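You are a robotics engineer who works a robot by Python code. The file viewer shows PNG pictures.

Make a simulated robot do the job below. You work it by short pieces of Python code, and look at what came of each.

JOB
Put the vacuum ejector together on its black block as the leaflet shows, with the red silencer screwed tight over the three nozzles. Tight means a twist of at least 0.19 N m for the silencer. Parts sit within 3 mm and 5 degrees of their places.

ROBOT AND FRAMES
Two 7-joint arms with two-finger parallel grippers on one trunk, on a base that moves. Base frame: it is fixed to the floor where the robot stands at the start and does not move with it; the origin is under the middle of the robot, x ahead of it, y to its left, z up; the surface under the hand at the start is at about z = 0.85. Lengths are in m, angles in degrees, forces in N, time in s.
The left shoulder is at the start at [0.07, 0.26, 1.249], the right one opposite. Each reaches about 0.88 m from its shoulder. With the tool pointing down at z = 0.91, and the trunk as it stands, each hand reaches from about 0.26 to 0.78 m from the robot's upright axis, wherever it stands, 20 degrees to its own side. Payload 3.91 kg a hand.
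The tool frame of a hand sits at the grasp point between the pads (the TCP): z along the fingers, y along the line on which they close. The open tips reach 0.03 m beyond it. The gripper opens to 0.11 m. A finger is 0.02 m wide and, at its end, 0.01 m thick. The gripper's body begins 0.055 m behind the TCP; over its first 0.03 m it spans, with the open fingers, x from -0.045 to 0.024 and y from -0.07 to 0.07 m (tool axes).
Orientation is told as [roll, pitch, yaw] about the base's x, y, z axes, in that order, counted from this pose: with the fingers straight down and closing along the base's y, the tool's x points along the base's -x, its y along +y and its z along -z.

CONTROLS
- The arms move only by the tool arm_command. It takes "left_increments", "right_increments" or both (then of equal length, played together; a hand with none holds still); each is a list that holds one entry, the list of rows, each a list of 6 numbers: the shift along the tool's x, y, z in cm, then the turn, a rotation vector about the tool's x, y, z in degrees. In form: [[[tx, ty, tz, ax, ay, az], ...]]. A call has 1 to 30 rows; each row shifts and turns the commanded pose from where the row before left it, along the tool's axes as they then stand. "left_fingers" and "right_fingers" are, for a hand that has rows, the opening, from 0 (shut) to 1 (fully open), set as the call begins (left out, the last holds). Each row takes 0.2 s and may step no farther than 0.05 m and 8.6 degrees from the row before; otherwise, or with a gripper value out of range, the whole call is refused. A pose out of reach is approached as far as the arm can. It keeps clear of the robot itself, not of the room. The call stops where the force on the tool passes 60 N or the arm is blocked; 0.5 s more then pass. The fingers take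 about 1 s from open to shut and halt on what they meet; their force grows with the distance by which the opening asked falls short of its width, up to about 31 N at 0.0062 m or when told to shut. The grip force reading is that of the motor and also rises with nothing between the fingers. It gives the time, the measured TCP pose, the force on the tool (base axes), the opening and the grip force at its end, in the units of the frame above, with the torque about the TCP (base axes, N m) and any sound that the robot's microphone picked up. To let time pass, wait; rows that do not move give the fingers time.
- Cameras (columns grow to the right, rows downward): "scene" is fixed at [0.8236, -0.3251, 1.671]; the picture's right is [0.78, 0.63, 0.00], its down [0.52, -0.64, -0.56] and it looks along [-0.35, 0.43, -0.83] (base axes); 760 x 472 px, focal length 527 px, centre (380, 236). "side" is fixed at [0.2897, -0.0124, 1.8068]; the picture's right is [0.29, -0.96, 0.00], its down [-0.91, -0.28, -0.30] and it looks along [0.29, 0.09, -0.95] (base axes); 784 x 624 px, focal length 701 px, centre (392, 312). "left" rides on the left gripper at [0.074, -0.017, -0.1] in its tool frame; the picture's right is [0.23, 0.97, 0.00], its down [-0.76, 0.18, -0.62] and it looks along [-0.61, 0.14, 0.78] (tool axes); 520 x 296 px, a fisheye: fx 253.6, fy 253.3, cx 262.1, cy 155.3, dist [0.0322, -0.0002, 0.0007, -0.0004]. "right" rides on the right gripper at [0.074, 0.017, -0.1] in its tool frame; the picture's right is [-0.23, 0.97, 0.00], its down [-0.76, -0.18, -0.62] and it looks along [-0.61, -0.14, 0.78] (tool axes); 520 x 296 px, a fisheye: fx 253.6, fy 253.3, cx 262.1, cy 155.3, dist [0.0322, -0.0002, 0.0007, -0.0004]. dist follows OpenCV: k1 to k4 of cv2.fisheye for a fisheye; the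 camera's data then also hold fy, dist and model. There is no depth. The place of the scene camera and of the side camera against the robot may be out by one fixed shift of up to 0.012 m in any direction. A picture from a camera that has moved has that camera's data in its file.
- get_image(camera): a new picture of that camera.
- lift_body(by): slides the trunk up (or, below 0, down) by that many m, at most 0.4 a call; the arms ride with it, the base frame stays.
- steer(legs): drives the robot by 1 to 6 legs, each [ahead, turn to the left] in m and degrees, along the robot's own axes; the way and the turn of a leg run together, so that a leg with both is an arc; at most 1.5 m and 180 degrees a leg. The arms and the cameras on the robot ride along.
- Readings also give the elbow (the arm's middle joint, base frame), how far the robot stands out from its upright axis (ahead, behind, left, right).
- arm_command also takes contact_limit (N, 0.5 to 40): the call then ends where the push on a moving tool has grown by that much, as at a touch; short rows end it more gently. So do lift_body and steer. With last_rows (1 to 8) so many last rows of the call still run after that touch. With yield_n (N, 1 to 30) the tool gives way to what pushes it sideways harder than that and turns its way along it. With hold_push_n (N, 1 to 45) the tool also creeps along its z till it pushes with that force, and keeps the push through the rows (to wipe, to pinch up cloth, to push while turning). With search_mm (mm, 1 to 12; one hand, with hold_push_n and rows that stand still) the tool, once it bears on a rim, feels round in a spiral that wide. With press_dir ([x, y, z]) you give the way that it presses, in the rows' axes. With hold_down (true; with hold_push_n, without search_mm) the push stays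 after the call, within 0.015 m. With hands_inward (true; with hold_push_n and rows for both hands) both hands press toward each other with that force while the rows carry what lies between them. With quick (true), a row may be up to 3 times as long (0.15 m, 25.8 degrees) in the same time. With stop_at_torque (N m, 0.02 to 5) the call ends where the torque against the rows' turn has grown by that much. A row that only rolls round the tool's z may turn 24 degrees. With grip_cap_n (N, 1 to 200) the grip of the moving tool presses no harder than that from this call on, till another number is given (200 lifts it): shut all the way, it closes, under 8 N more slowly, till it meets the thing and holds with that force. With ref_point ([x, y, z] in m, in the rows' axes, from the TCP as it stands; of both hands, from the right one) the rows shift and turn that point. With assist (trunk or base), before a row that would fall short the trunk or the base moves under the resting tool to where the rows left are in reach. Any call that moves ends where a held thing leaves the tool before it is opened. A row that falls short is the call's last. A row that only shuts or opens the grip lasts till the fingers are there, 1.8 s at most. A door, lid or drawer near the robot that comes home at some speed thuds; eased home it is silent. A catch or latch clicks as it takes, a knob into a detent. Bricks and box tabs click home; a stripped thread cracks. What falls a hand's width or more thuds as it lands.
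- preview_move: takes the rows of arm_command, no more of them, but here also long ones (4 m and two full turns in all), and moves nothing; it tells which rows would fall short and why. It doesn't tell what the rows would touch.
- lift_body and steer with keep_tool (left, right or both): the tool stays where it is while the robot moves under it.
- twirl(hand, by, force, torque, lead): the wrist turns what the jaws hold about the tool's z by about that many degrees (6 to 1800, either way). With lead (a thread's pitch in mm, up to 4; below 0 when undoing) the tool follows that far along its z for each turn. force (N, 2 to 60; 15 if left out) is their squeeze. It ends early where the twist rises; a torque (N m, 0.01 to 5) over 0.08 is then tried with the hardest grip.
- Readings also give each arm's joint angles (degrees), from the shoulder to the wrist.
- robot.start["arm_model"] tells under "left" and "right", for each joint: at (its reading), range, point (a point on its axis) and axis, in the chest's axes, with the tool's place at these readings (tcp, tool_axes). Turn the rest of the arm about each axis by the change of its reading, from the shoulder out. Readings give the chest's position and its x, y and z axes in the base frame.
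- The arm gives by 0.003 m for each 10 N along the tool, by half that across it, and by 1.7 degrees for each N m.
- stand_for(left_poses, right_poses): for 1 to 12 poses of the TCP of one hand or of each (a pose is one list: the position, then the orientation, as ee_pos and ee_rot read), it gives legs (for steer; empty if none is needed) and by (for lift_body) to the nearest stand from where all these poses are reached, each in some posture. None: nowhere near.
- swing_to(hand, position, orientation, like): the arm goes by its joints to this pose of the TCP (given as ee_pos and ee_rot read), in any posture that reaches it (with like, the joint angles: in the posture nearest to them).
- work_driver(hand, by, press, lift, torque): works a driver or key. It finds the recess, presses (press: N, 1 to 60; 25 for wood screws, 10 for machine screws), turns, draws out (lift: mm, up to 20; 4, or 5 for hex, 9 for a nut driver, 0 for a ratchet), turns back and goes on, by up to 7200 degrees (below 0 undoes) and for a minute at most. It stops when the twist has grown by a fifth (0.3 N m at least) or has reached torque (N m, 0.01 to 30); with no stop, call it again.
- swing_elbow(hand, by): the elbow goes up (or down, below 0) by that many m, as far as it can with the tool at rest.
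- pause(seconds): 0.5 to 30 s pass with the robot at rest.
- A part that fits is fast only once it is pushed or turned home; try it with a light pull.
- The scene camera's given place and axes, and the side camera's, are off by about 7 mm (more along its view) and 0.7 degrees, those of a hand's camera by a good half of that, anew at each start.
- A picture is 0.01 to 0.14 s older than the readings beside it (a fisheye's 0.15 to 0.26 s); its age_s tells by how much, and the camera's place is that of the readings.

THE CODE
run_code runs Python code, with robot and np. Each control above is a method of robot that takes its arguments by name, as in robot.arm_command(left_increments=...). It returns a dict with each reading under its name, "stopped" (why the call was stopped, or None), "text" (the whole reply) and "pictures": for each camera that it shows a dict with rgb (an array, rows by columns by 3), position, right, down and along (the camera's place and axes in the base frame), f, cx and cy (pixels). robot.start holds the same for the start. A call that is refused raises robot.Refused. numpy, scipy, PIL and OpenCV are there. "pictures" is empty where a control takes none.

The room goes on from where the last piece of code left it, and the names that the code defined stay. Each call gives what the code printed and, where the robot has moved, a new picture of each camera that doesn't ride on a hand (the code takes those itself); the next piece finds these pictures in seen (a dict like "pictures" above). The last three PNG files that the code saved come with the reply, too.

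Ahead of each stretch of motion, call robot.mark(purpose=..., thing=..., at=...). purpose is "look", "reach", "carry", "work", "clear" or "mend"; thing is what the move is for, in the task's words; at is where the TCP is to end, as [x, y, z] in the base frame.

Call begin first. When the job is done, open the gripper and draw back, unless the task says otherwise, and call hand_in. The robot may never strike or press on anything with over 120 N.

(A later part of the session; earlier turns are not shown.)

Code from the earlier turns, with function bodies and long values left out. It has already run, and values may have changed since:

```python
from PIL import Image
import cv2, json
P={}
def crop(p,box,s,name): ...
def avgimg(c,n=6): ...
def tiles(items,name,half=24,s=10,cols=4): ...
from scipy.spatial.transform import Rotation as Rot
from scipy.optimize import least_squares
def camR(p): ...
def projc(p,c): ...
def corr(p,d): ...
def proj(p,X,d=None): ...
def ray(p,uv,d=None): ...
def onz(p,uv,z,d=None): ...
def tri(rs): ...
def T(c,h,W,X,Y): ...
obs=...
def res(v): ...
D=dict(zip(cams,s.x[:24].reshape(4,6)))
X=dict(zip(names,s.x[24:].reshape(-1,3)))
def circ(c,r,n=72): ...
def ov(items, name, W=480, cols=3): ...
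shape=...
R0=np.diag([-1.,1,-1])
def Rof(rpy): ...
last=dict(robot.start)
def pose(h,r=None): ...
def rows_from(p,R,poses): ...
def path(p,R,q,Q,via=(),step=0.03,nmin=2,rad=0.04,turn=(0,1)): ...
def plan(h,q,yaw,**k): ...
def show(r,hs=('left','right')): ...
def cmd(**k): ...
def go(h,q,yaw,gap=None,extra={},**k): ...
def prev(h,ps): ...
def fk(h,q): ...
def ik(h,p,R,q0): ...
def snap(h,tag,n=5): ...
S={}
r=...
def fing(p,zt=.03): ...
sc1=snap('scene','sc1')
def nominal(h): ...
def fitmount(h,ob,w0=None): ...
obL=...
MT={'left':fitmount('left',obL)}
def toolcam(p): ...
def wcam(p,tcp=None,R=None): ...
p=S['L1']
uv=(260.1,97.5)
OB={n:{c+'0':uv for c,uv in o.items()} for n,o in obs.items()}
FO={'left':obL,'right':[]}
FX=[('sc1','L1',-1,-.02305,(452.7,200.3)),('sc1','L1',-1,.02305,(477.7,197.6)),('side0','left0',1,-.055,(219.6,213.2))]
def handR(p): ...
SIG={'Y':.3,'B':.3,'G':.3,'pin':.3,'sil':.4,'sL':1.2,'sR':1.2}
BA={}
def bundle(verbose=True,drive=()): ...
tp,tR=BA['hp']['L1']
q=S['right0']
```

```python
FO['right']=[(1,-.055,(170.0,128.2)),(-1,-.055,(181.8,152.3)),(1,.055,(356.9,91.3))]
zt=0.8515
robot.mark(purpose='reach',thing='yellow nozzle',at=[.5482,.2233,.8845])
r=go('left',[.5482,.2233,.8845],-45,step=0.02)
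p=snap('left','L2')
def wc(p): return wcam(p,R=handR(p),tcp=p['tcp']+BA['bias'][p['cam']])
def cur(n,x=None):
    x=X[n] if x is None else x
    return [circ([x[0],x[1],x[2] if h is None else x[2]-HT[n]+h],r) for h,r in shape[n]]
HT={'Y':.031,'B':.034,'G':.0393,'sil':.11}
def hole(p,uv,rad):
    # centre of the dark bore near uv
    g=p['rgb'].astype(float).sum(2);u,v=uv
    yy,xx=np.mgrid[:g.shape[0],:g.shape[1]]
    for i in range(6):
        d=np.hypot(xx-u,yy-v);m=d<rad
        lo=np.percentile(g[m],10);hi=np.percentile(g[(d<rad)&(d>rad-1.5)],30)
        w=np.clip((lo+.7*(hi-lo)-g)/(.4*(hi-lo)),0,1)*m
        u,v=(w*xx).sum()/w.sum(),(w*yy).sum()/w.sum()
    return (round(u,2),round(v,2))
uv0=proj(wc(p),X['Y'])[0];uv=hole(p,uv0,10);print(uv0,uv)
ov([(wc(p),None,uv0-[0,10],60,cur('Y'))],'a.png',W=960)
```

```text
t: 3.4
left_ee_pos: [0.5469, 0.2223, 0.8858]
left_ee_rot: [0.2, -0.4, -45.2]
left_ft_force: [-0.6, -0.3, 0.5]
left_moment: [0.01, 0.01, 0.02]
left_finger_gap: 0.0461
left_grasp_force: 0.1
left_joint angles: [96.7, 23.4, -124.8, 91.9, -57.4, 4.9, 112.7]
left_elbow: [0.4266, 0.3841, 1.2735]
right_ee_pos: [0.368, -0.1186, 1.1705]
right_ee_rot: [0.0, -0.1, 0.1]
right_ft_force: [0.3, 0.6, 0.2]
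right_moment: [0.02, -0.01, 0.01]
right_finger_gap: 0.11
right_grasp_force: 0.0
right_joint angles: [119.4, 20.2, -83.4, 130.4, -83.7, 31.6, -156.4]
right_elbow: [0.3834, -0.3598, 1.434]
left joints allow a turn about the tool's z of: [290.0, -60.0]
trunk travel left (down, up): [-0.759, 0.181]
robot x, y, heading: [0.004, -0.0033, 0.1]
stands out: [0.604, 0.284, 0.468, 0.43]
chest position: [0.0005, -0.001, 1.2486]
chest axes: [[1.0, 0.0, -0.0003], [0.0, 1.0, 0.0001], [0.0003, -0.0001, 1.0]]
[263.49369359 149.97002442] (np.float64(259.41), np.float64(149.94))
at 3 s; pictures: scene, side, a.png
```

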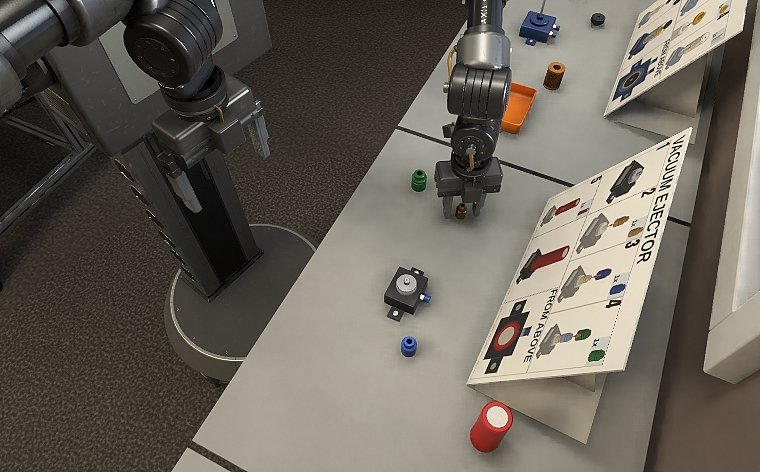

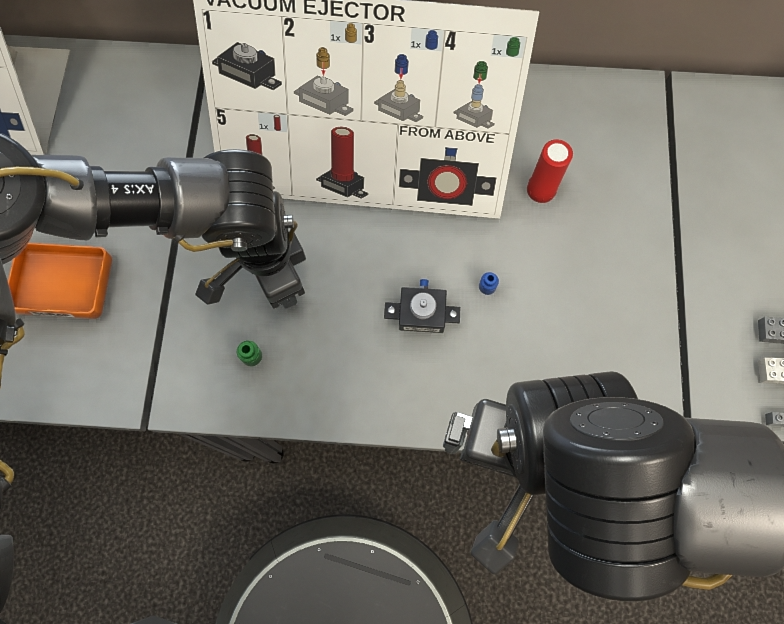

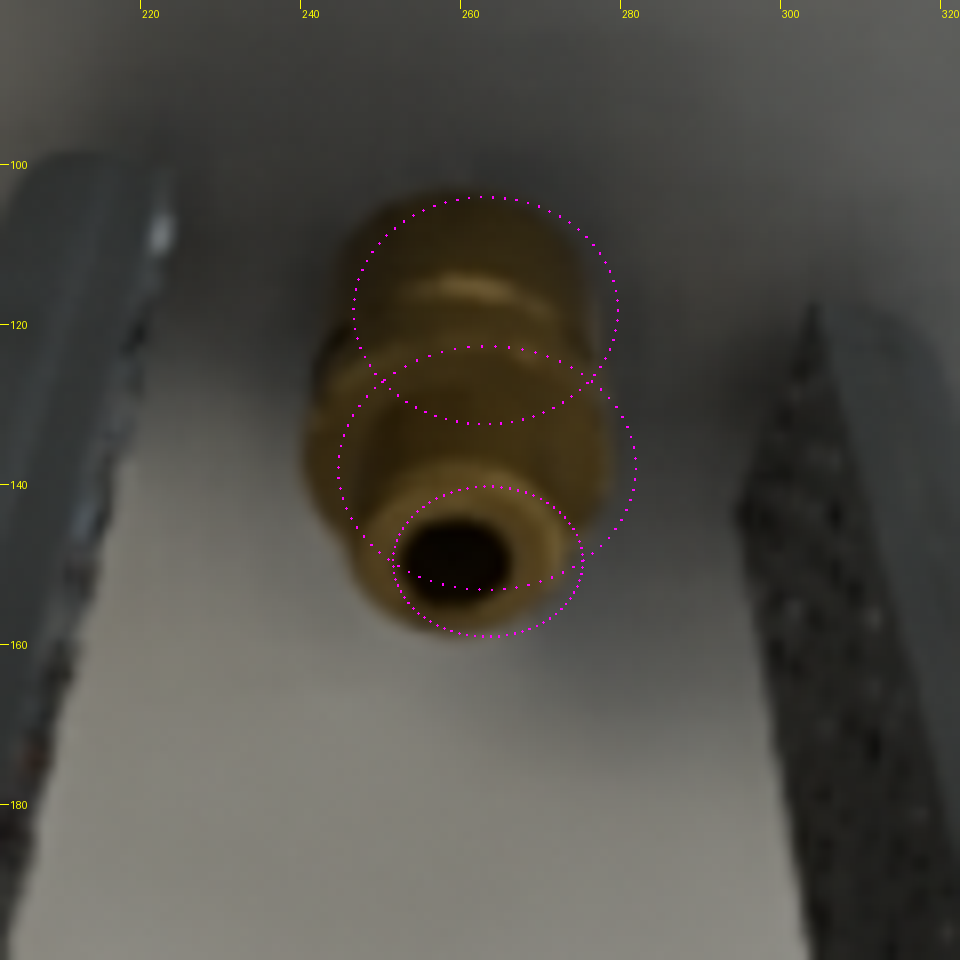

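```python
def eul(R): return Rot.from_matrix(R@R0).as_euler('xyz',degrees=True).round(2)
def fkw(h,q=None):
    a,A,_=fk(h,last[h+'_joint angles'] if q is None else q);C=np.array(last['chest axes']).T
    U,_,Vt=np.linalg.svd(C@A)
    return C@a+last['chest position'],U@Vt
for t,q in [('left0',robot.start['left_joint angles']),('L1',[103.6, 23.8, -124.0, 95.2, -61.0, 9.8, 115.3]),('L2',None)]:
    a,A=fkw('left',q);p=S[t];Rc=camR(p)@nominal('left')[1].T
    print(t,'fk',a.round(4),eul(A),'read',p['tcp'],eul(p['R']),'cam',(p['position']-Rc@nominal('left')[0]).round(4),eul(Rc))
for z in (0,.002,.004): print(onz(toolcam(S['L2']),uv,z).round(4))
```

```text
left0 fk [0.5516 0.3088 1.1245] [-0.07  0.11  0.05] read [0.5519 0.3109 1.126 ] [-0.1  0.2 -0. ] cam [0.5526 0.3091 1.1237] [ 0.01  0.07 -0.09]
L1 fk [0.5489 0.2209 0.9427] [  0.24   0.25 -44.87] read [0.5496 0.2226 0.9431] [  0.2   0.2 -44.9] cam [0.5502 0.2208 0.9439] [  0.22   0.21 -44.86]
L2 fk [0.5471 0.2213 0.8849] [  0.1   -0.36 -45.39] read [0.5469 0.2223 0.8858] [  0.2  -0.4 -45.2] cam [0.5472 0.2225 0.8859] [  0.16  -0.27 -45.29]
[ 0.0017 -0.0009  0.    ]
[ 0.0003 -0.0006  0.002 ]
[-0.0012 -0.0003  0.004 ]
at 3 s; pictures: none, as the robot has not moved
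```

```python
OB['Y']['L2']=uv
robot.mark(purpose='reach',thing='yellow nozzle',at=[.5475,.2228,.885])
r=cmd(left_increments=[[[0,-.04,0,0,0,0]]+[[0]*6]*2],left_fingers=0)
p=snap('left','L3')
uv=hole(p,uv,10);print(uv)
for z in (0,.002,.004): print(onz(toolcam(p),uv,z).round(4))
def bright(p,g=.6):
    q=dict(p);q['rgb']=(255*(p['rgb']/255.)**g).astype(np.uint8);return q
shape['Y']=[(0,.0102),(.021,.0102),(None,.0065)]
def curT(n,x): return [circ([x[0],x[1],x[2] if h is None else x[2]+HT[n]-h],r) for h,r in shape[n]]
ov([(bright(toolcam(p)),None,np.array(uv)-[0,10],60,curT('Y',onz(toolcam(p),uv,.002)))],'a.png',W=960)
```

```text
t: 4.6
left_ee_pos: [0.5469, 0.2232, 0.8864]
left_ee_rot: [-0.3, -0.3, -45.3]
left_ft_force: [0.1, 0.7, 1.1]
left_mean force: [0.33, -0.07, -0.2]
left_moment: [-0.02, 0.01, -0.03]
left_finger_gap: 0.0199
left_grasp_force: 30.9
left_joint angles: [96.7, 23.4, -124.7, 91.3, -57.4, 5.6, 112.4]
left_elbow: [0.4266, 0.3862, 1.2728]
right_ee_pos: [0.3679, -0.1184, 1.1706]
right_ee_rot: [0.0, -0.1, 0.1]
right_ft_force: [0.4, 0.1, 0.2]
right_mean force: [-0.17, 0.03, 0.06]
right_moment: [-0.02, 0.0, 0.01]
right_finger_gap: 0.11
right_grasp_force: 0.2
right_joint angles: [119.4, 20.2, -83.4, 130.4, -83.7, 31.6, -156.4]
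right_elbow: [0.3834, -0.3598, 1.434]
left joints allow a turn about the tool's z of: [290.0, -60.0]
trunk travel left (down, up): [-0.759, 0.181]
robot x, y, heading: [0.004, -0.0033, 0.1]
stands out: [0.605, 0.284, 0.468, 0.43]
chest position: [0.0005, -0.0008, 1.2485]
chest axes: [[1.0, 0.0, -0.0002], [0.0, 1.0, 0.0], [0.0002, 0.0, 1.0]]
(np.float64(261.26), np.float64(148.78))
[ 0.0026 -0.0002  0.    ]
[0.0012 0.0002 0.002 ]
[-0.0003  0.0005  0.004 ]
at 5 s; pictures: scene, side, a.png
```

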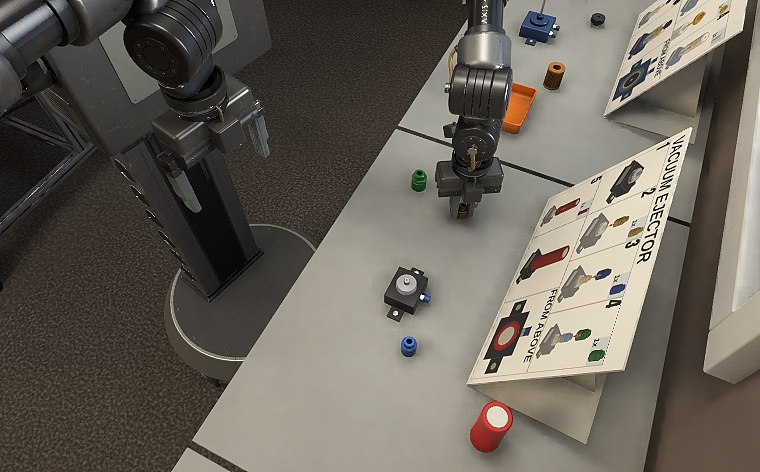

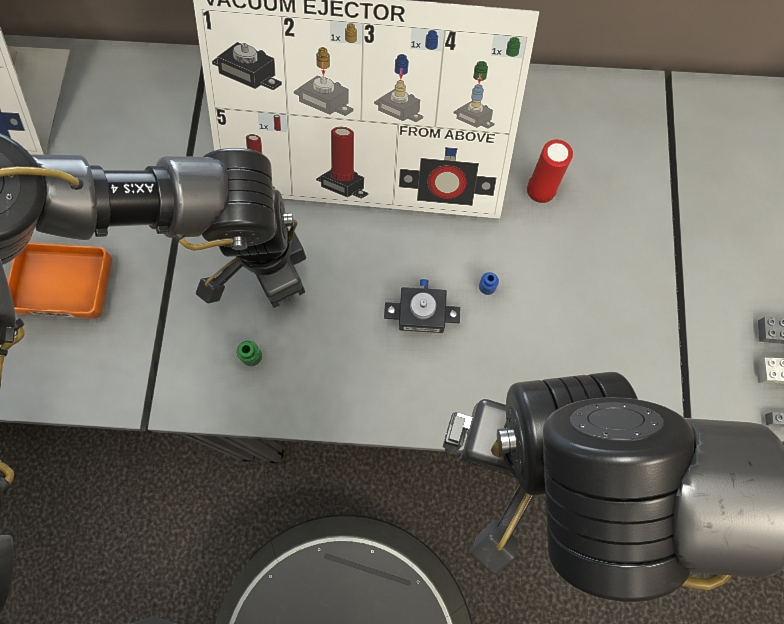

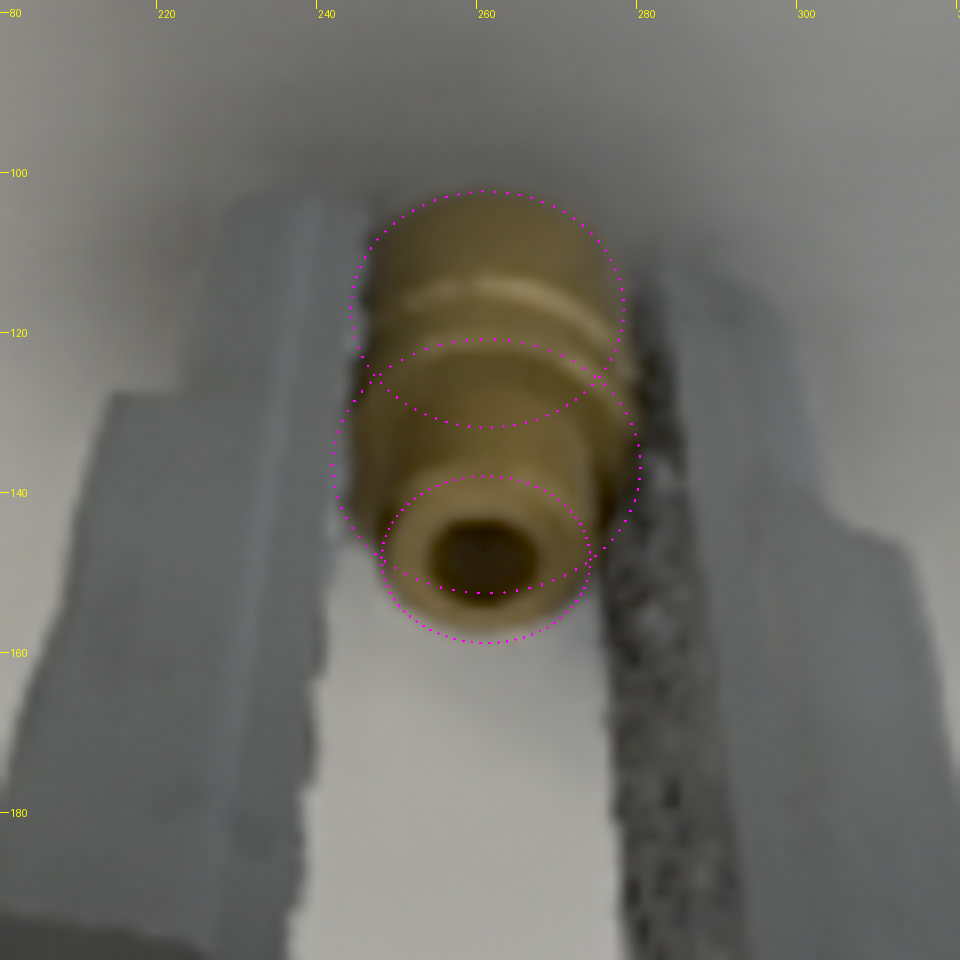

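```python
Rl=Rof([0,0,-45]);inh=np.array([.0008,.0002,0])
tg=np.array([X['pin'][0],X['pin'][1],.956])-Rl@inh
robot.mark(purpose='carry',thing='yellow nozzle',at=[float(tg[0]),float(tg[1]),.925])
p0,_=pose('left')
r=go('left',tg,-45,via=[(p0[0],p0[1],.97),(tg[0],tg[1]+.02,.97)],step=0.035)
p=snap('left','L4');sc=snap('scene','sc4');sd=snap('side','sd4')
uv=hole(p,uv,10);print(uv)
def boss(x=None):
    x=X['pin'] if x is None else x
    return [circ([x[0],x[1],x[2]+h],r) for h,r in [(-.0225,.017),(-.0105,.017),(-.0105,.0045),(0,.0035)]]
w=wc(p);top=p['tcp']+handR(p)@onz(toolcam(p),uv,.0025)
ov([(bright(w),None,(260,105),70,boss()+cur('Y',top))],'a.png',W=1120)
ov([(sc,D['scene'],proj(sc,X['pin']+[0,0,.01],D['scene'])[0],30,boss()+cur('Y',top))],'b.png',W=900)
```

```text
t: 6.4
left_ee_pos: [0.5575, 0.1497, 0.9694]
left_ee_rot: [0.2, 0.0, -45.3]
left_ft_force: [0.5, 0.3, -1.1]
left_moment: [-0.03, 0.0, 0.0]
left_finger_gap: 0.0
left_grasp_force: 22.6
left_joint angles: [104.8, 14.7, -120.6, 90.9, -63.2, 13.7, 120.4]
left_elbow: [0.4338, 0.329, 1.3283]
right_ee_pos: [0.3672, -0.1182, 1.1706]
right_ee_rot: [0.0, -0.1, 0.1]
right_ft_force: [-1.2, 0.6, 0.4]
right_moment: [-0.03, 0.01, 0.02]
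right_finger_gap: 0.11
right_grasp_force: 0.1
right_joint angles: [119.4, 20.2, -83.4, 130.3, -83.7, 31.7, -156.4]
right_elbow: [0.3834, -0.3598, 1.434]
left joints allow a turn about the tool's z of: [300.0, -60.0]
trunk travel left (down, up): [-0.759, 0.181]
robot x, y, heading: [0.004, -0.0033, 0.1]
stands out: [0.614, 0.284, 0.408, 0.429]
chest position: [0.0008, 0.0012, 1.2484]
chest axes: [[1.0, 0.0001, 0.0001], [-0.0001, 1.0, -0.001], [-0.0001, 0.001, 1.0]]
stopped in row 6 (left hand): the held thing left the tool; the commanded pose is now the measured one
(np.float64(262.24), np.float64(157.47))
at 6 s; pictures: scene, side, a.png, b.png
```

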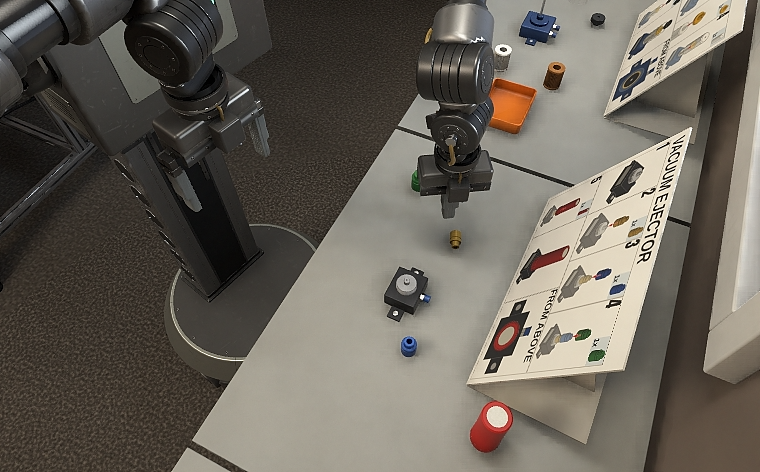

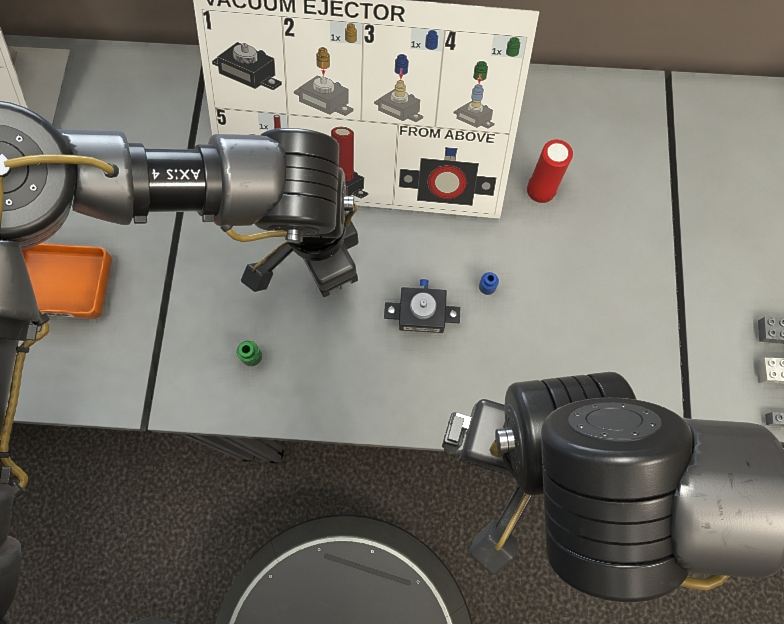

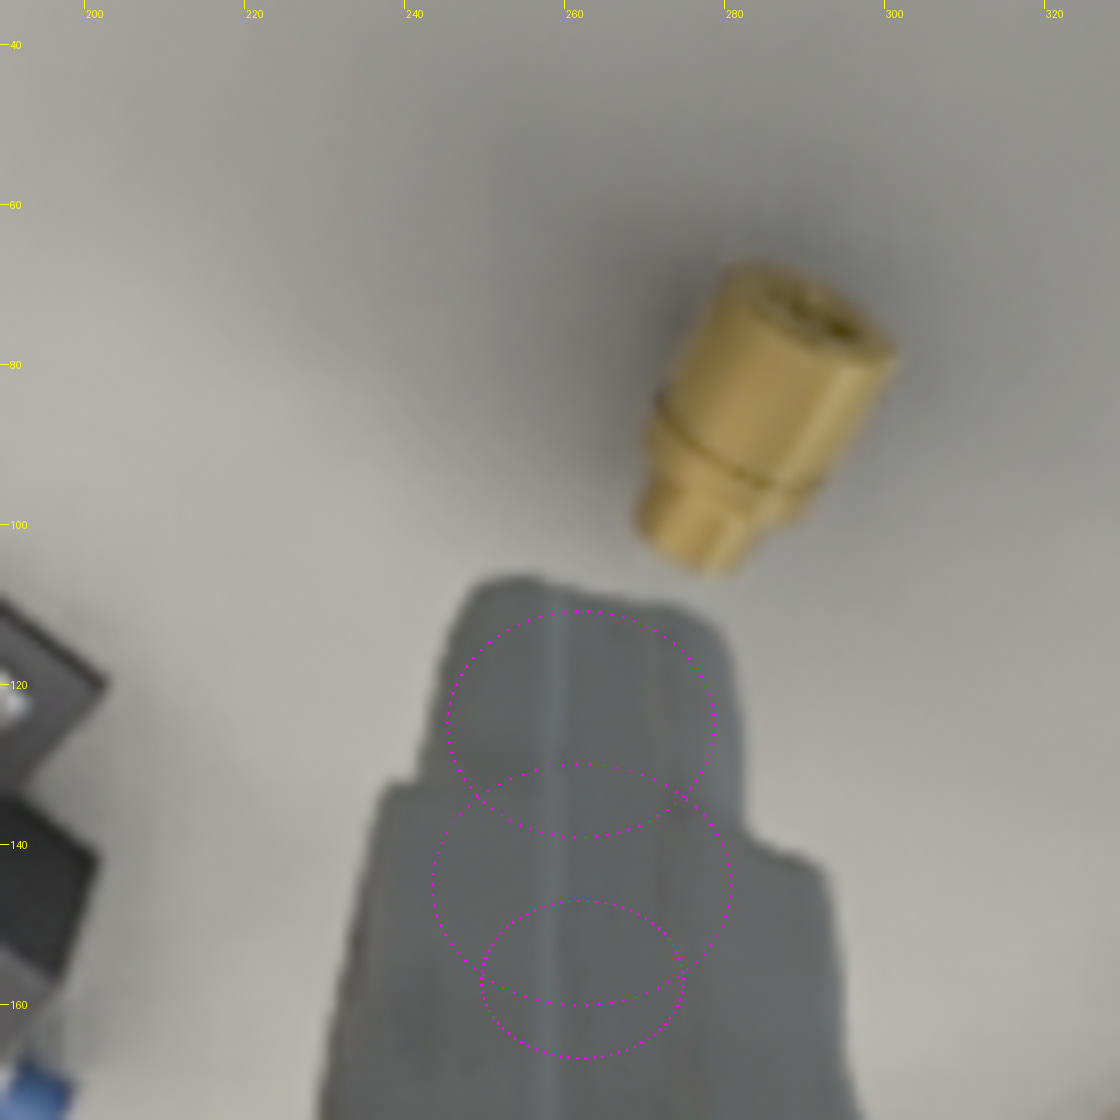

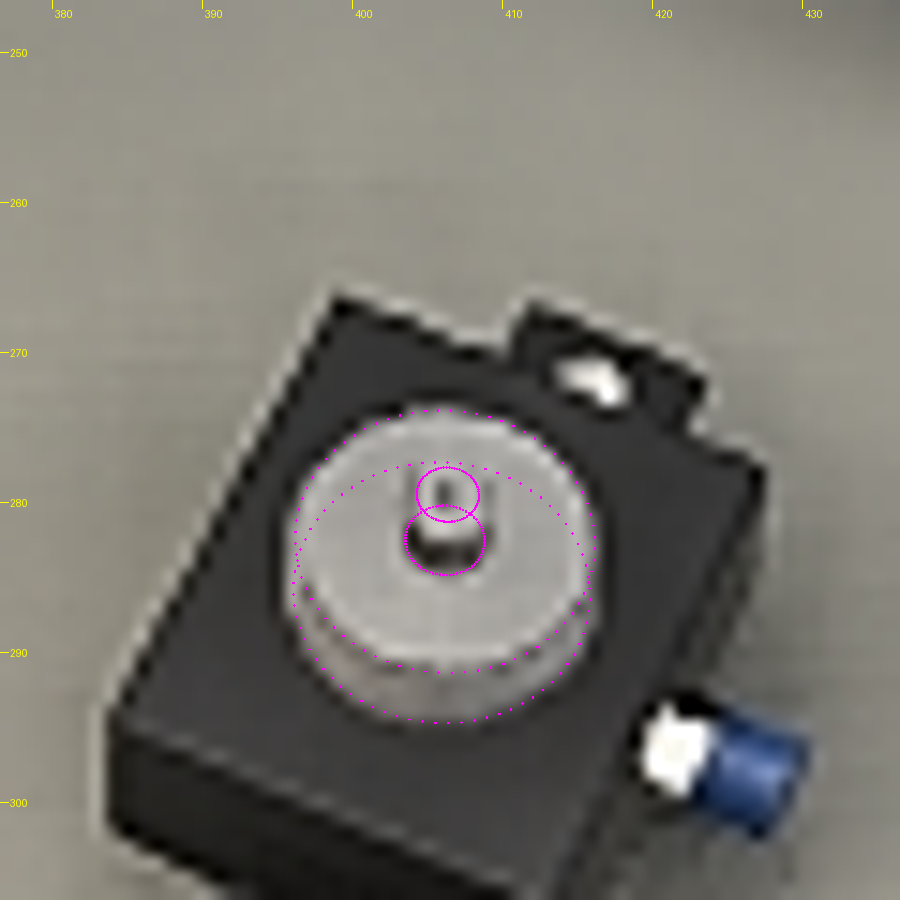

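```python
p=snap('left','L5');sc=snap('scene','sc5');rr=snap('right','R5')
Image.fromarray(np.vstack([p['rgb'],rr['rgb']])).resize((1300,1480),Image.BICUBIC).save('a.png')
c=tri([ray(wc(p),(283,86)),ray(sc,(455.5,239),D['scene'])]);print(c)
uvr=proj(wc(rr),c)[0];print(uvr)
tiles([(bright(p),(284,86),28),(sc,(456,239),14),(rr,tuple(uvr.round()),14)],'b.png',half=28,s=10,cols=3)
tiles([(bright(p),(170,150),48)],'c.png',half=48,s=10)
```

```text
[0.57661308 0.16207895 0.86318844]
[418.3977029  114.88591995]
at 6 s; pictures: a.png, b.png, c.png
```

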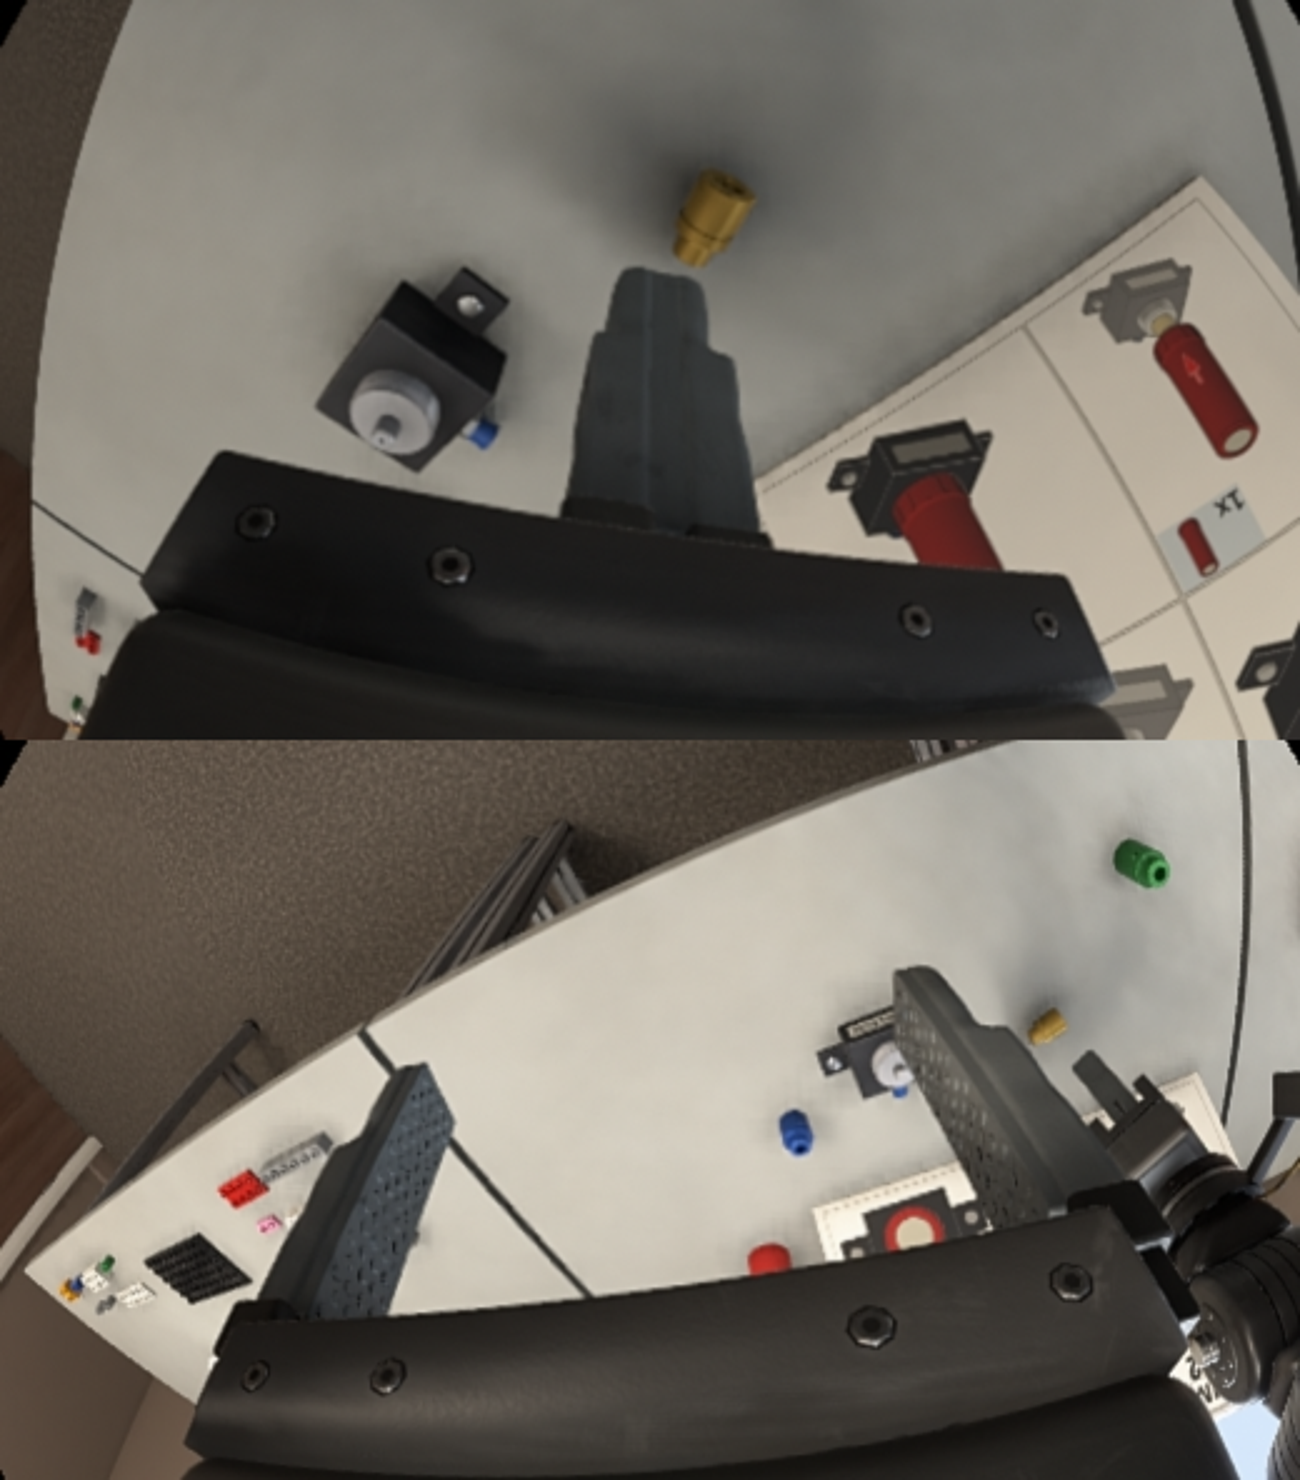

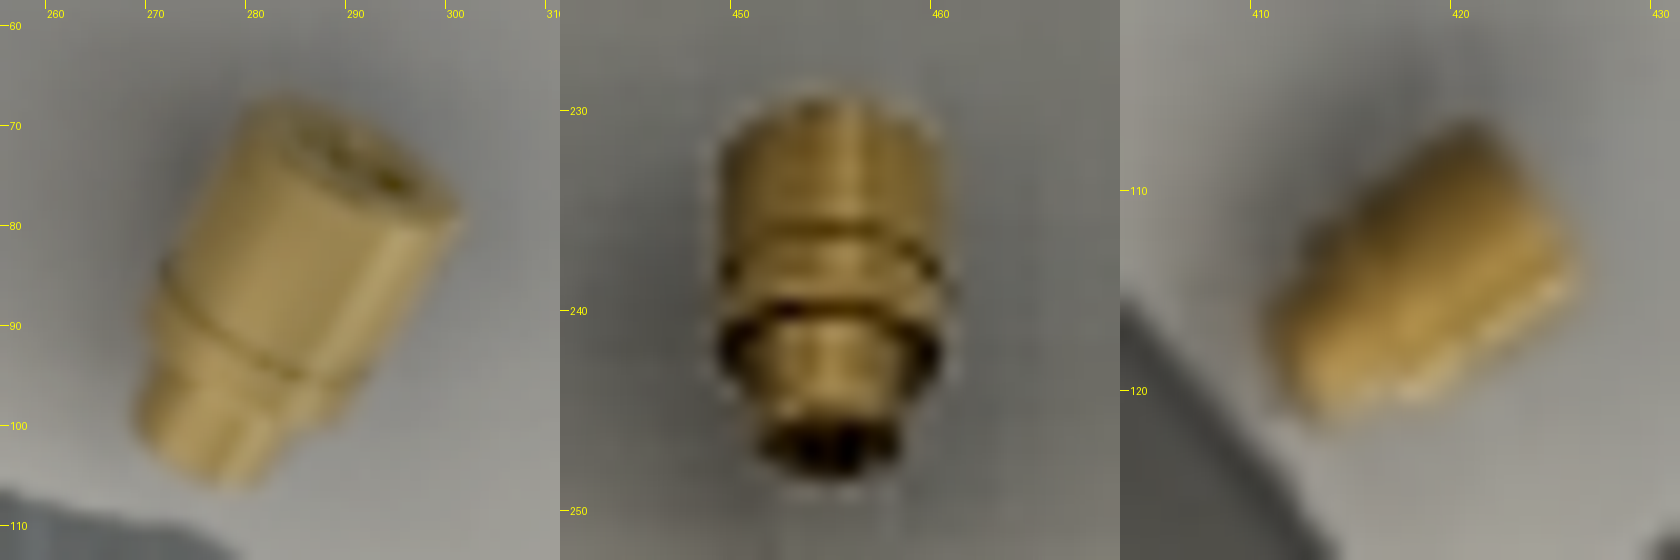

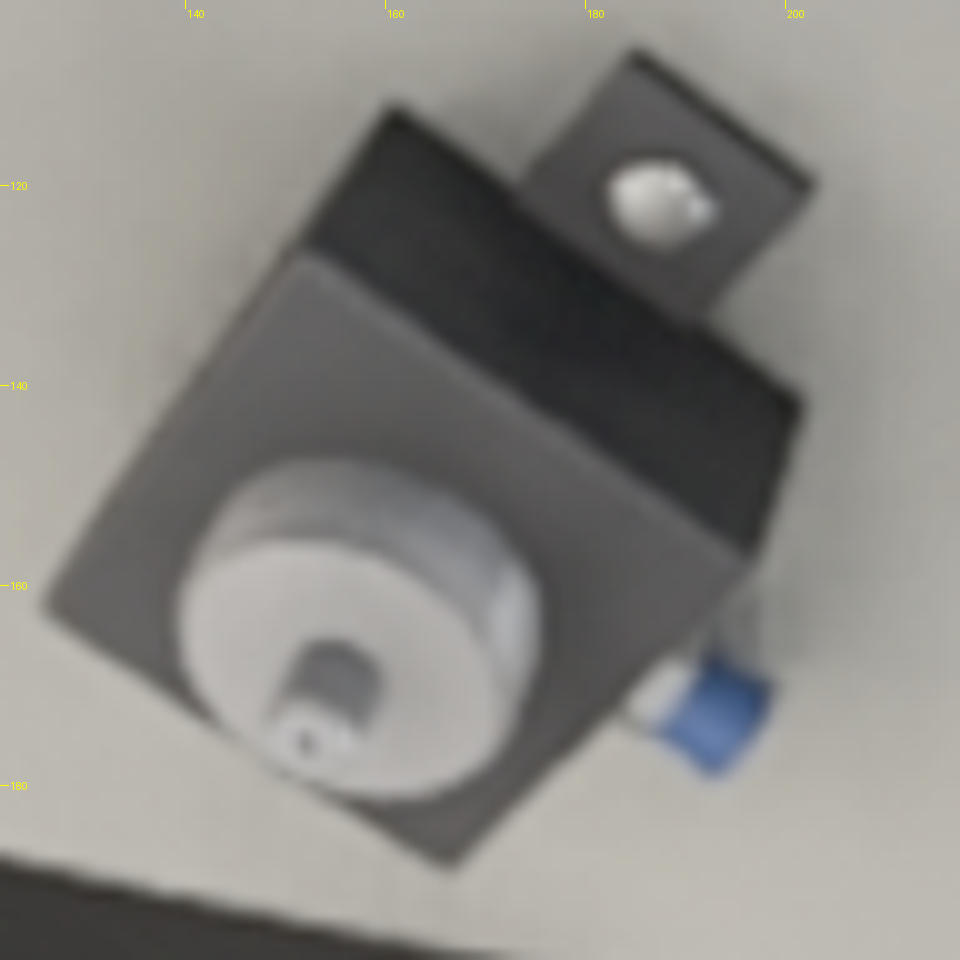

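```python
import inspect
OB['pin']['L5']=(152.1,175.8);OB['cNL']['L5']=(150.6,125.8);OB['cFL']['L5']=(197.0,158.0);OB['cNR']['L5']=(125.3,162.3);OB['cFR']['L5']=(166.6,189.0);OB['sL']['L5']=(187.4,121.8);OB['lfL']['L5']=(479.6,70.0)
bundle()
from scipy.spatial import ConvexHull
def chroma(p,n):
    a=p['rgb'].astype(float)+3;s=a.sum(2)
    if n=='Y': return (a[...,0]-a[...,2])/s
    if n=='B': return (a[...,2]-a[...,0])/s
    if n=='G': return (a[...,1]-(a[...,0]+a[...,2])/2)/s
    if n=='sil': return (a[...,0]-a[...,1])/s
def contour(p,n,uv,h,th):
    u,v=int(uv[0]),int(uv[1]);u0=max(u-h,0);v0=max(v-h,0);c=chroma(p,n)[v0:v+h,u0:u+h]
    c=cv2.resize(c,None,fx=6,fy=6,interpolation=cv2.INTER_CUBIC)
    cs,_=cv2.findContours((c>th).astype(np.uint8),cv2.RETR_EXTERNAL,cv2.CHAIN_APPROX_NONE)
    k=max(cs,key=cv2.contourArea)[::4,0,:]
    return (k+.5)/6-.5+[u0,v0]
def ring(b,d,s,r,n=48):
    e=np.cross(d,[.3,.5,.1]);e/=np.linalg.norm(e);f=np.cross(d,e);a=np.linspace(0,2*np.pi,n,endpoint=False)
    return b+d*s+r*(np.outer(np.cos(a),e)+np.outer(np.sin(a),f))
SEG={'Y':[(0,.021,.0102),(.021,.031,.0065)],'B':[(0,.024,.0125),(.024,.034,.0083)],'G':[(0,.029,.0145),(.029,.0393,.0102)],'sil':[(0,.014,.022),(.014,.11,.0202)]}
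def rings(n,b,d): return [ring(b,d,s,r) for s0,s1,r in SEG[n] for s in(s0,s1)]
def sdist(p,dd,n,b,d,pts):
    o=[]
    for s0,s1,r in SEG[n]:
        H=ConvexHull(proj(p,np.vstack([ring(b,d,s0,r),ring(b,d,s1,r)]),dd)).equations
        o.append((pts@H[:,:2].T+H[:,2]).max(1))
    return np.min(o,0)
p=S['L5'];w=wcam(p,*BA['hp']['L5'])
views=[(w,None,contour(p,'Y',(284,86),30,.17)),(S['sc5'],D['scene'],contour(S['sc5'],'Y',(456,239),14,.13))]
def f(v):
    d=np.array([np.cos(v[3]),np.sin(v[3]),0]);return np.concatenate([sdist(a,b,'Y',v[:3],d,c)-v[4+i] for i,(a,b,c) in enumerate(views)])
s=least_squares(f,[.568,.175,.862,-1,0,0],x_scale=[.001,.001,.001,.02,1,1]);print(s.x,np.degrees(s.x[3]),s.fun.std())
yb=s.x[:3];yaz=np.degrees(s.x[3]);yd=np.array([np.cos(s.x[3]),np.sin(s.x[3]),0])
ov([(bright(w),None,(284,86),28,rings('Y',yb,yd)),(S['sc5'],D['scene'],(456,239),14,rings('Y',yb,yd)),(bright(w),None,(158,165),28,boss())],'a.png',W=560)
```

```text
cost 19.288576890366404 g [0.0095 0.0004 0.0284] bias {'left': array([-0.1, -0.3, -0.4]), 'right': array([0.2, 0.5, 0.3])} dv [ 0. -0.  0.] mounts {'left': array([ 0.0752, -0.0163, -0.0997]), 'right': array([ 0.0741,  0.0165, -0.0966])}
{'L1': [-0.5, -0.7, -0.3], 'L2': [0.3, 0.7, -0.4], 'L5': [0.2, -0.4, -0.3], 'left0': [-0.4, -0.5, -0.5], 'right0': [0.3, 0.6, 0.3]}
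Y [0.5475 0.2224 0.8827] {'side0': [0.1, -0.1], 'scene0': [-0.1, -0.1], 'left0': [-0.1, -0.1], 'right0': [-0.0, 0.2], 'L1': [-0.1, -0.0], 'L2': [0.1, -0.0]}
B [ 0.6363 -0.061   0.8866] {'side0': [0.1, -0.0], 'scene0': [-0.0, 0.1], 'left0': [0.0, -0.1], 'right0': [0.2, -0.0]}
G [0.4403 0.2305 0.8907] {'side0': [0.1, 0.0], 'scene0': [0.0, 0.1], 'right0': [0.1, -0.1]}
pin [0.57   0.0187 0.9021] {'side0': [-0.1, 0.2], 'scene0': [0.1, 0.0], 'left0': [-0.1, 0.2], 'L5': [-0.0, -0.1]}
sil [ 0.8094 -0.0999  0.9627] {'side0': [0.1, -0.2], 'scene0': [0.0, -0.1], 'left0': [-0.0, -0.4]}
cFL [0.5895 0.0552 0.8789] {'side0': [0.2, 0.1], 'scene0': [-0.2, -0.1], 'left0': [0.3, -0.1], 'L5': [0.1, 0.2]}
cFR [ 0.6044 -0.0061  0.8786] {'side0': [-0.3, -0.2], 'scene0': [-0.4, 0.2], 'left0': [-0.0, 0.1], 'L5': [-0.0, 0.0]}
cNL [0.5359 0.043  0.8797] {'side0': [0.1, 0.4], 'scene0': [-0.1, -0.2], 'left0': [0.1, -0.0], 'L5': [0.3, 0.2]}
cNR [ 0.5503 -0.018   0.8793] {'side0': [-0.4, 0.6], 'scene0': [0.3, 0.2], 'left0': [-0.0, 0.3], 'L5': [-0.1, 0.2]}
sL [0.5603 0.0611 0.8553] {'side0': [0.2, 0.5], 'left0': [0.6, 0.1], 'L1': [-0.2, 0.5], 'L5': [0.2, -0.1]}
sR [ 0.5803 -0.0242  0.858 ] {'side0': [-0.2, -0.2], 'scene0': [0.1, -0.3], 'right0': [-0.6, -0.1]}
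lfL [0.6622 0.3614 0.8546] {'scene0': [-0.1, -0.2], 'left0': [-0.0, -0.1], 'right0': [-0.5, -0.7], 'L1': [0.5, 0.0], 'L5': [-0.2, 0.3]}
lfR [ 0.744  -0.0516  0.8542] {'side0': [-0.6, -0.4], 'scene0': [-0.6, 0.3], 'left0': [0.0, -0.1], 'right0': [-0.2, 0.3]}
lfTR [ 0.8927 -0.0227  1.115 ] {'side0': [0.0, 0.0], 'scene0': [0.0, -0.0]}
fleft  [[-0.1, 0.3], [-0.0, 0.3], [-0.1, 0.1], [0.0, -0.3], [-0.0, -0.3], [0.1, -0.2]]
fright  [[-0.1, 0.0], [0.2, 0.1], [-0.2, -0.2]]
fx  [[0.1, -0.3], [0.3, 0.1], [0.1, -0.2]]
[ 0.5686397   0.17278054  0.86395346 -1.00260216 -0.46375055 -0.01826893] -57.44487209219281 0.3072259133191669
at 6 s; pictures: a.png
```

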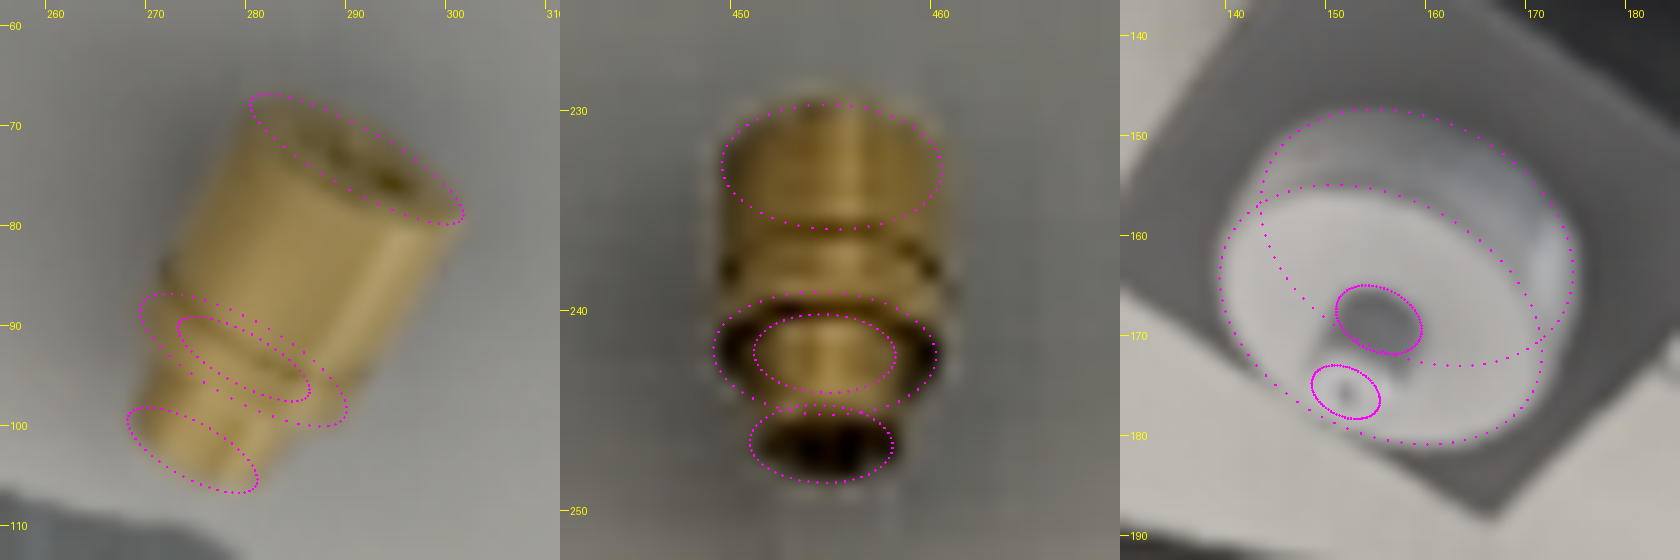

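```python
def Rlean(yaw,a): # a>0: the hand's body leans toward heading yaw
    return Rot.from_euler('z',yaw,degrees=True).as_matrix()@Rot.from_euler('y',a,degrees=True).as_matrix()@R0
al=42;yaw=-57
Rp=Rlean(yaw,al);print(Rp[:,2],eul(Rp))
yd=np.array([np.cos(np.radians(yaw)),np.sin(np.radians(yaw)),0]);yb=np.array([.5687,.1726,.8625])
tip=yb+yd*.0092+[0,0,-.002];gp=tip-Rp[:,2]*.0285;print(gp)
Rq=Rlean(-57,al-90);pl=np.array([.57,.0187,.8915+.0092])-Rq[:,2]*.0285
for dx in (0,.15,.18):
    ch=np.array([dx,0,1.2486]);print('dx',dx)
    q=np.array(last['left_joint angles'])
    for pp,R in [pose('left'),(gp-Rp[:,2]*.04,Rp),(gp,Rp),(gp+[0,0,.06],Rp),((gp+pl)/2+[0,0,.06],Rof([0,0,-57])),(pl+[0,0,.04],Rq),(pl,Rq),((.44,.23,.95),Rof([0,0,-45])),((.44,.23,.886),Rof([0,0,-45])),((.57,.019,.98),Rof([0,0,-45]))]:
        q,e=ik('left',np.array(pp)-ch,R,q);print('  ',np.round(pp,3),q.round(0),round(e,1),(fk('left',q)[2][3]+ch).round(2))
for dx in (.14,.16,.18):
    prev('right',[((x-dx,y,z),yw) for x,y,z,yw in [(.636,-.061,.95,-50),(.636,-.061,.886,-50),(.636,-.061,.98,-50),(.57,.019,.98,-50),(.57,.019,.946,-50),(.57,.019,1.03,-50),(.7,-.15,1.03,-68),(.8095,-.1,1.03,-68),(.8095,-.1,.95,-68),(.8095,-.1,1.0,-68),(.7,-.1,1.1,-68),(.57,.019,1.1,-68),(.57,.019,.98,-68)]])
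```

```text
[-0.36443465  0.56118015 -0.74314483] [  0.  42. -57.]
[0.58409707 0.1488906  0.88167963]
dx 0
   [0.558 0.15  0.969] [ 105.   15. -121.   91.  -63.   14.  120.] 0.0 [0.43 0.33 1.33]
   [0.599 0.126 0.911] [  93.  -18. -147.   47.  -84.   39.   86.] 67.7 [0.43 0.13 1.24]
   [0.584 0.149 0.882] [  89.  -16. -147.   46.  -84.   37.   86.] 56.3 [0.43 0.14 1.22]
   [0.584 0.149 0.942] [  97.  -16. -147.   54.  -84.   41.   87.] 53.3 [0.43 0.14 1.27]
   [0.571 0.093 0.961] [ 103.    6. -121.   82.  -62.   17.  110.] 0.0 [0.44 0.27 1.32]
   [0.558 0.036 0.96 ] [  88.   29. -112.  108.  -20.  -21.   98.] 0.0 [0.41 0.42 1.23]
   [0.558 0.036 0.92 ] [  84.   28. -114.  105.  -16.  -21.   93.] 0.0 [0.41 0.42 1.2 ]
   [0.44 0.23 0.95] [ 110.   29. -130.  122.  -56.    0.  132.] 0.0 [0.4  0.42 1.35]
   [0.44  0.23  0.886] [ 102.   27. -132.  117.  -52.   -6.  129.] 0.0 [0.41 0.41 1.3 ]
   [0.57  0.019 0.98 ] [ 107.   -5. -125.   75.  -58.   25.  128.] 0.0 [0.43 0.2  1.34]
dx 0.15
   [0.558 0.15  0.969] [ 107.   19. -118.  127.  -63.    0.  148.] 0.0 [0.57 0.36 1.34]
   [0.599 0.126 0.911] [  98.  -19. -144.   76.  -77.   43.  111.] 0.0 [0.57 0.12 1.28]
   [0.584 0.149 0.882] [  95.  -15. -144.   80.  -74.   38.  115.] 0.0 [0.58 0.14 1.26]
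   [0.584 0.149 0.942] [ 103.  -13. -140.   87.  -77.   41.  115.] 0.0 [0.58 0.15 1.31]
   [0.571 0.093 0.961] [ 109.    9. -122.  119.  -57.    3.  139.] 0.0 [0.58 0.29 1.35]
   [0.558 0.036 0.96 ] [  82.   31. -111.  135.  -26.  -48.  104.] 0.0 [0.55 0.43 1.19]
   [0.558 0.036 0.92 ] [  74.   33. -110.  131.  -18.  -48.   91.] 0.0 [0.54 0.44 1.14]
   [0.44 0.23 0.95] [ 115.   17. -147.  144.  -39.  -15.  150.] 31.5 [0.56 0.35 1.38]
   [0.44  0.23  0.886] [ 103.   17. -147.  144.  -43.  -30.  152.] 3.1 [0.58 0.35 1.3 ]
   [0.57  0.019 0.98 ] [ 116.   -4. -125.  112.  -47.   11.  158.] 0.0 [0.57 0.21 1.39]
dx 0.18
   [0.558 0.15  0.969] [ 108.   18. -119.  133.  -62.   -2.  155.] 0.0 [0.61 0.35 1.35]
   [0.599 0.126 0.911] [  99.  -16. -139.   84.  -77.   39.  118.] 0.0 [0.61 0.14 1.28]
   [0.584 0.149 0.882] [  95.  -13. -139.   88.  -75.   34.  122.] 0.0 [0.61 0.16 1.26]
   [0.584 0.149 0.942] [ 103.  -11. -135.   94.  -77.   37.  122.] 0.0 [0.61 0.17 1.31]
   [0.571 0.093 0.961] [ 107.    9. -119.  125.  -59.    0.  145.] 0.0 [0.62 0.29 1.35]
   [0.558 0.036 0.96 ] [  76.   31. -104.  140.  -36.  -54.  109.] 0.0 [0.58 0.43 1.16]
   [0.558 0.036 0.92 ] [  64.   34. -101.  135.  -26.  -54.   90.] 0.0 [0.54 0.45 1.1 ]
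   [0.44 0.23 0.95] [ 113.   15. -147.  144.  -38.  -15.  151.] 54.1 [0.6  0.34 1.37]
   [0.44  0.23  0.886] [  99.   15. -147.  144.  -43.  -31.  153.] 23.5 [0.62 0.34 1.28]
   [0.57  0.019 0.98 ] [ 116.   -5. -123.  118.  -48.    8.  163.] 0.0 [0.59 0.2  1.4 ]
right ((0.42999999999999994, 0.019, 0.98), -68) every row is in reach
right ((0.4099999999999999, 0.019, 0.98), -68) every row is in reach
right ((0.38999999999999996, 0.019, 0.98), -68) every row is in reach
at 6 s; pictures: scene, side
```

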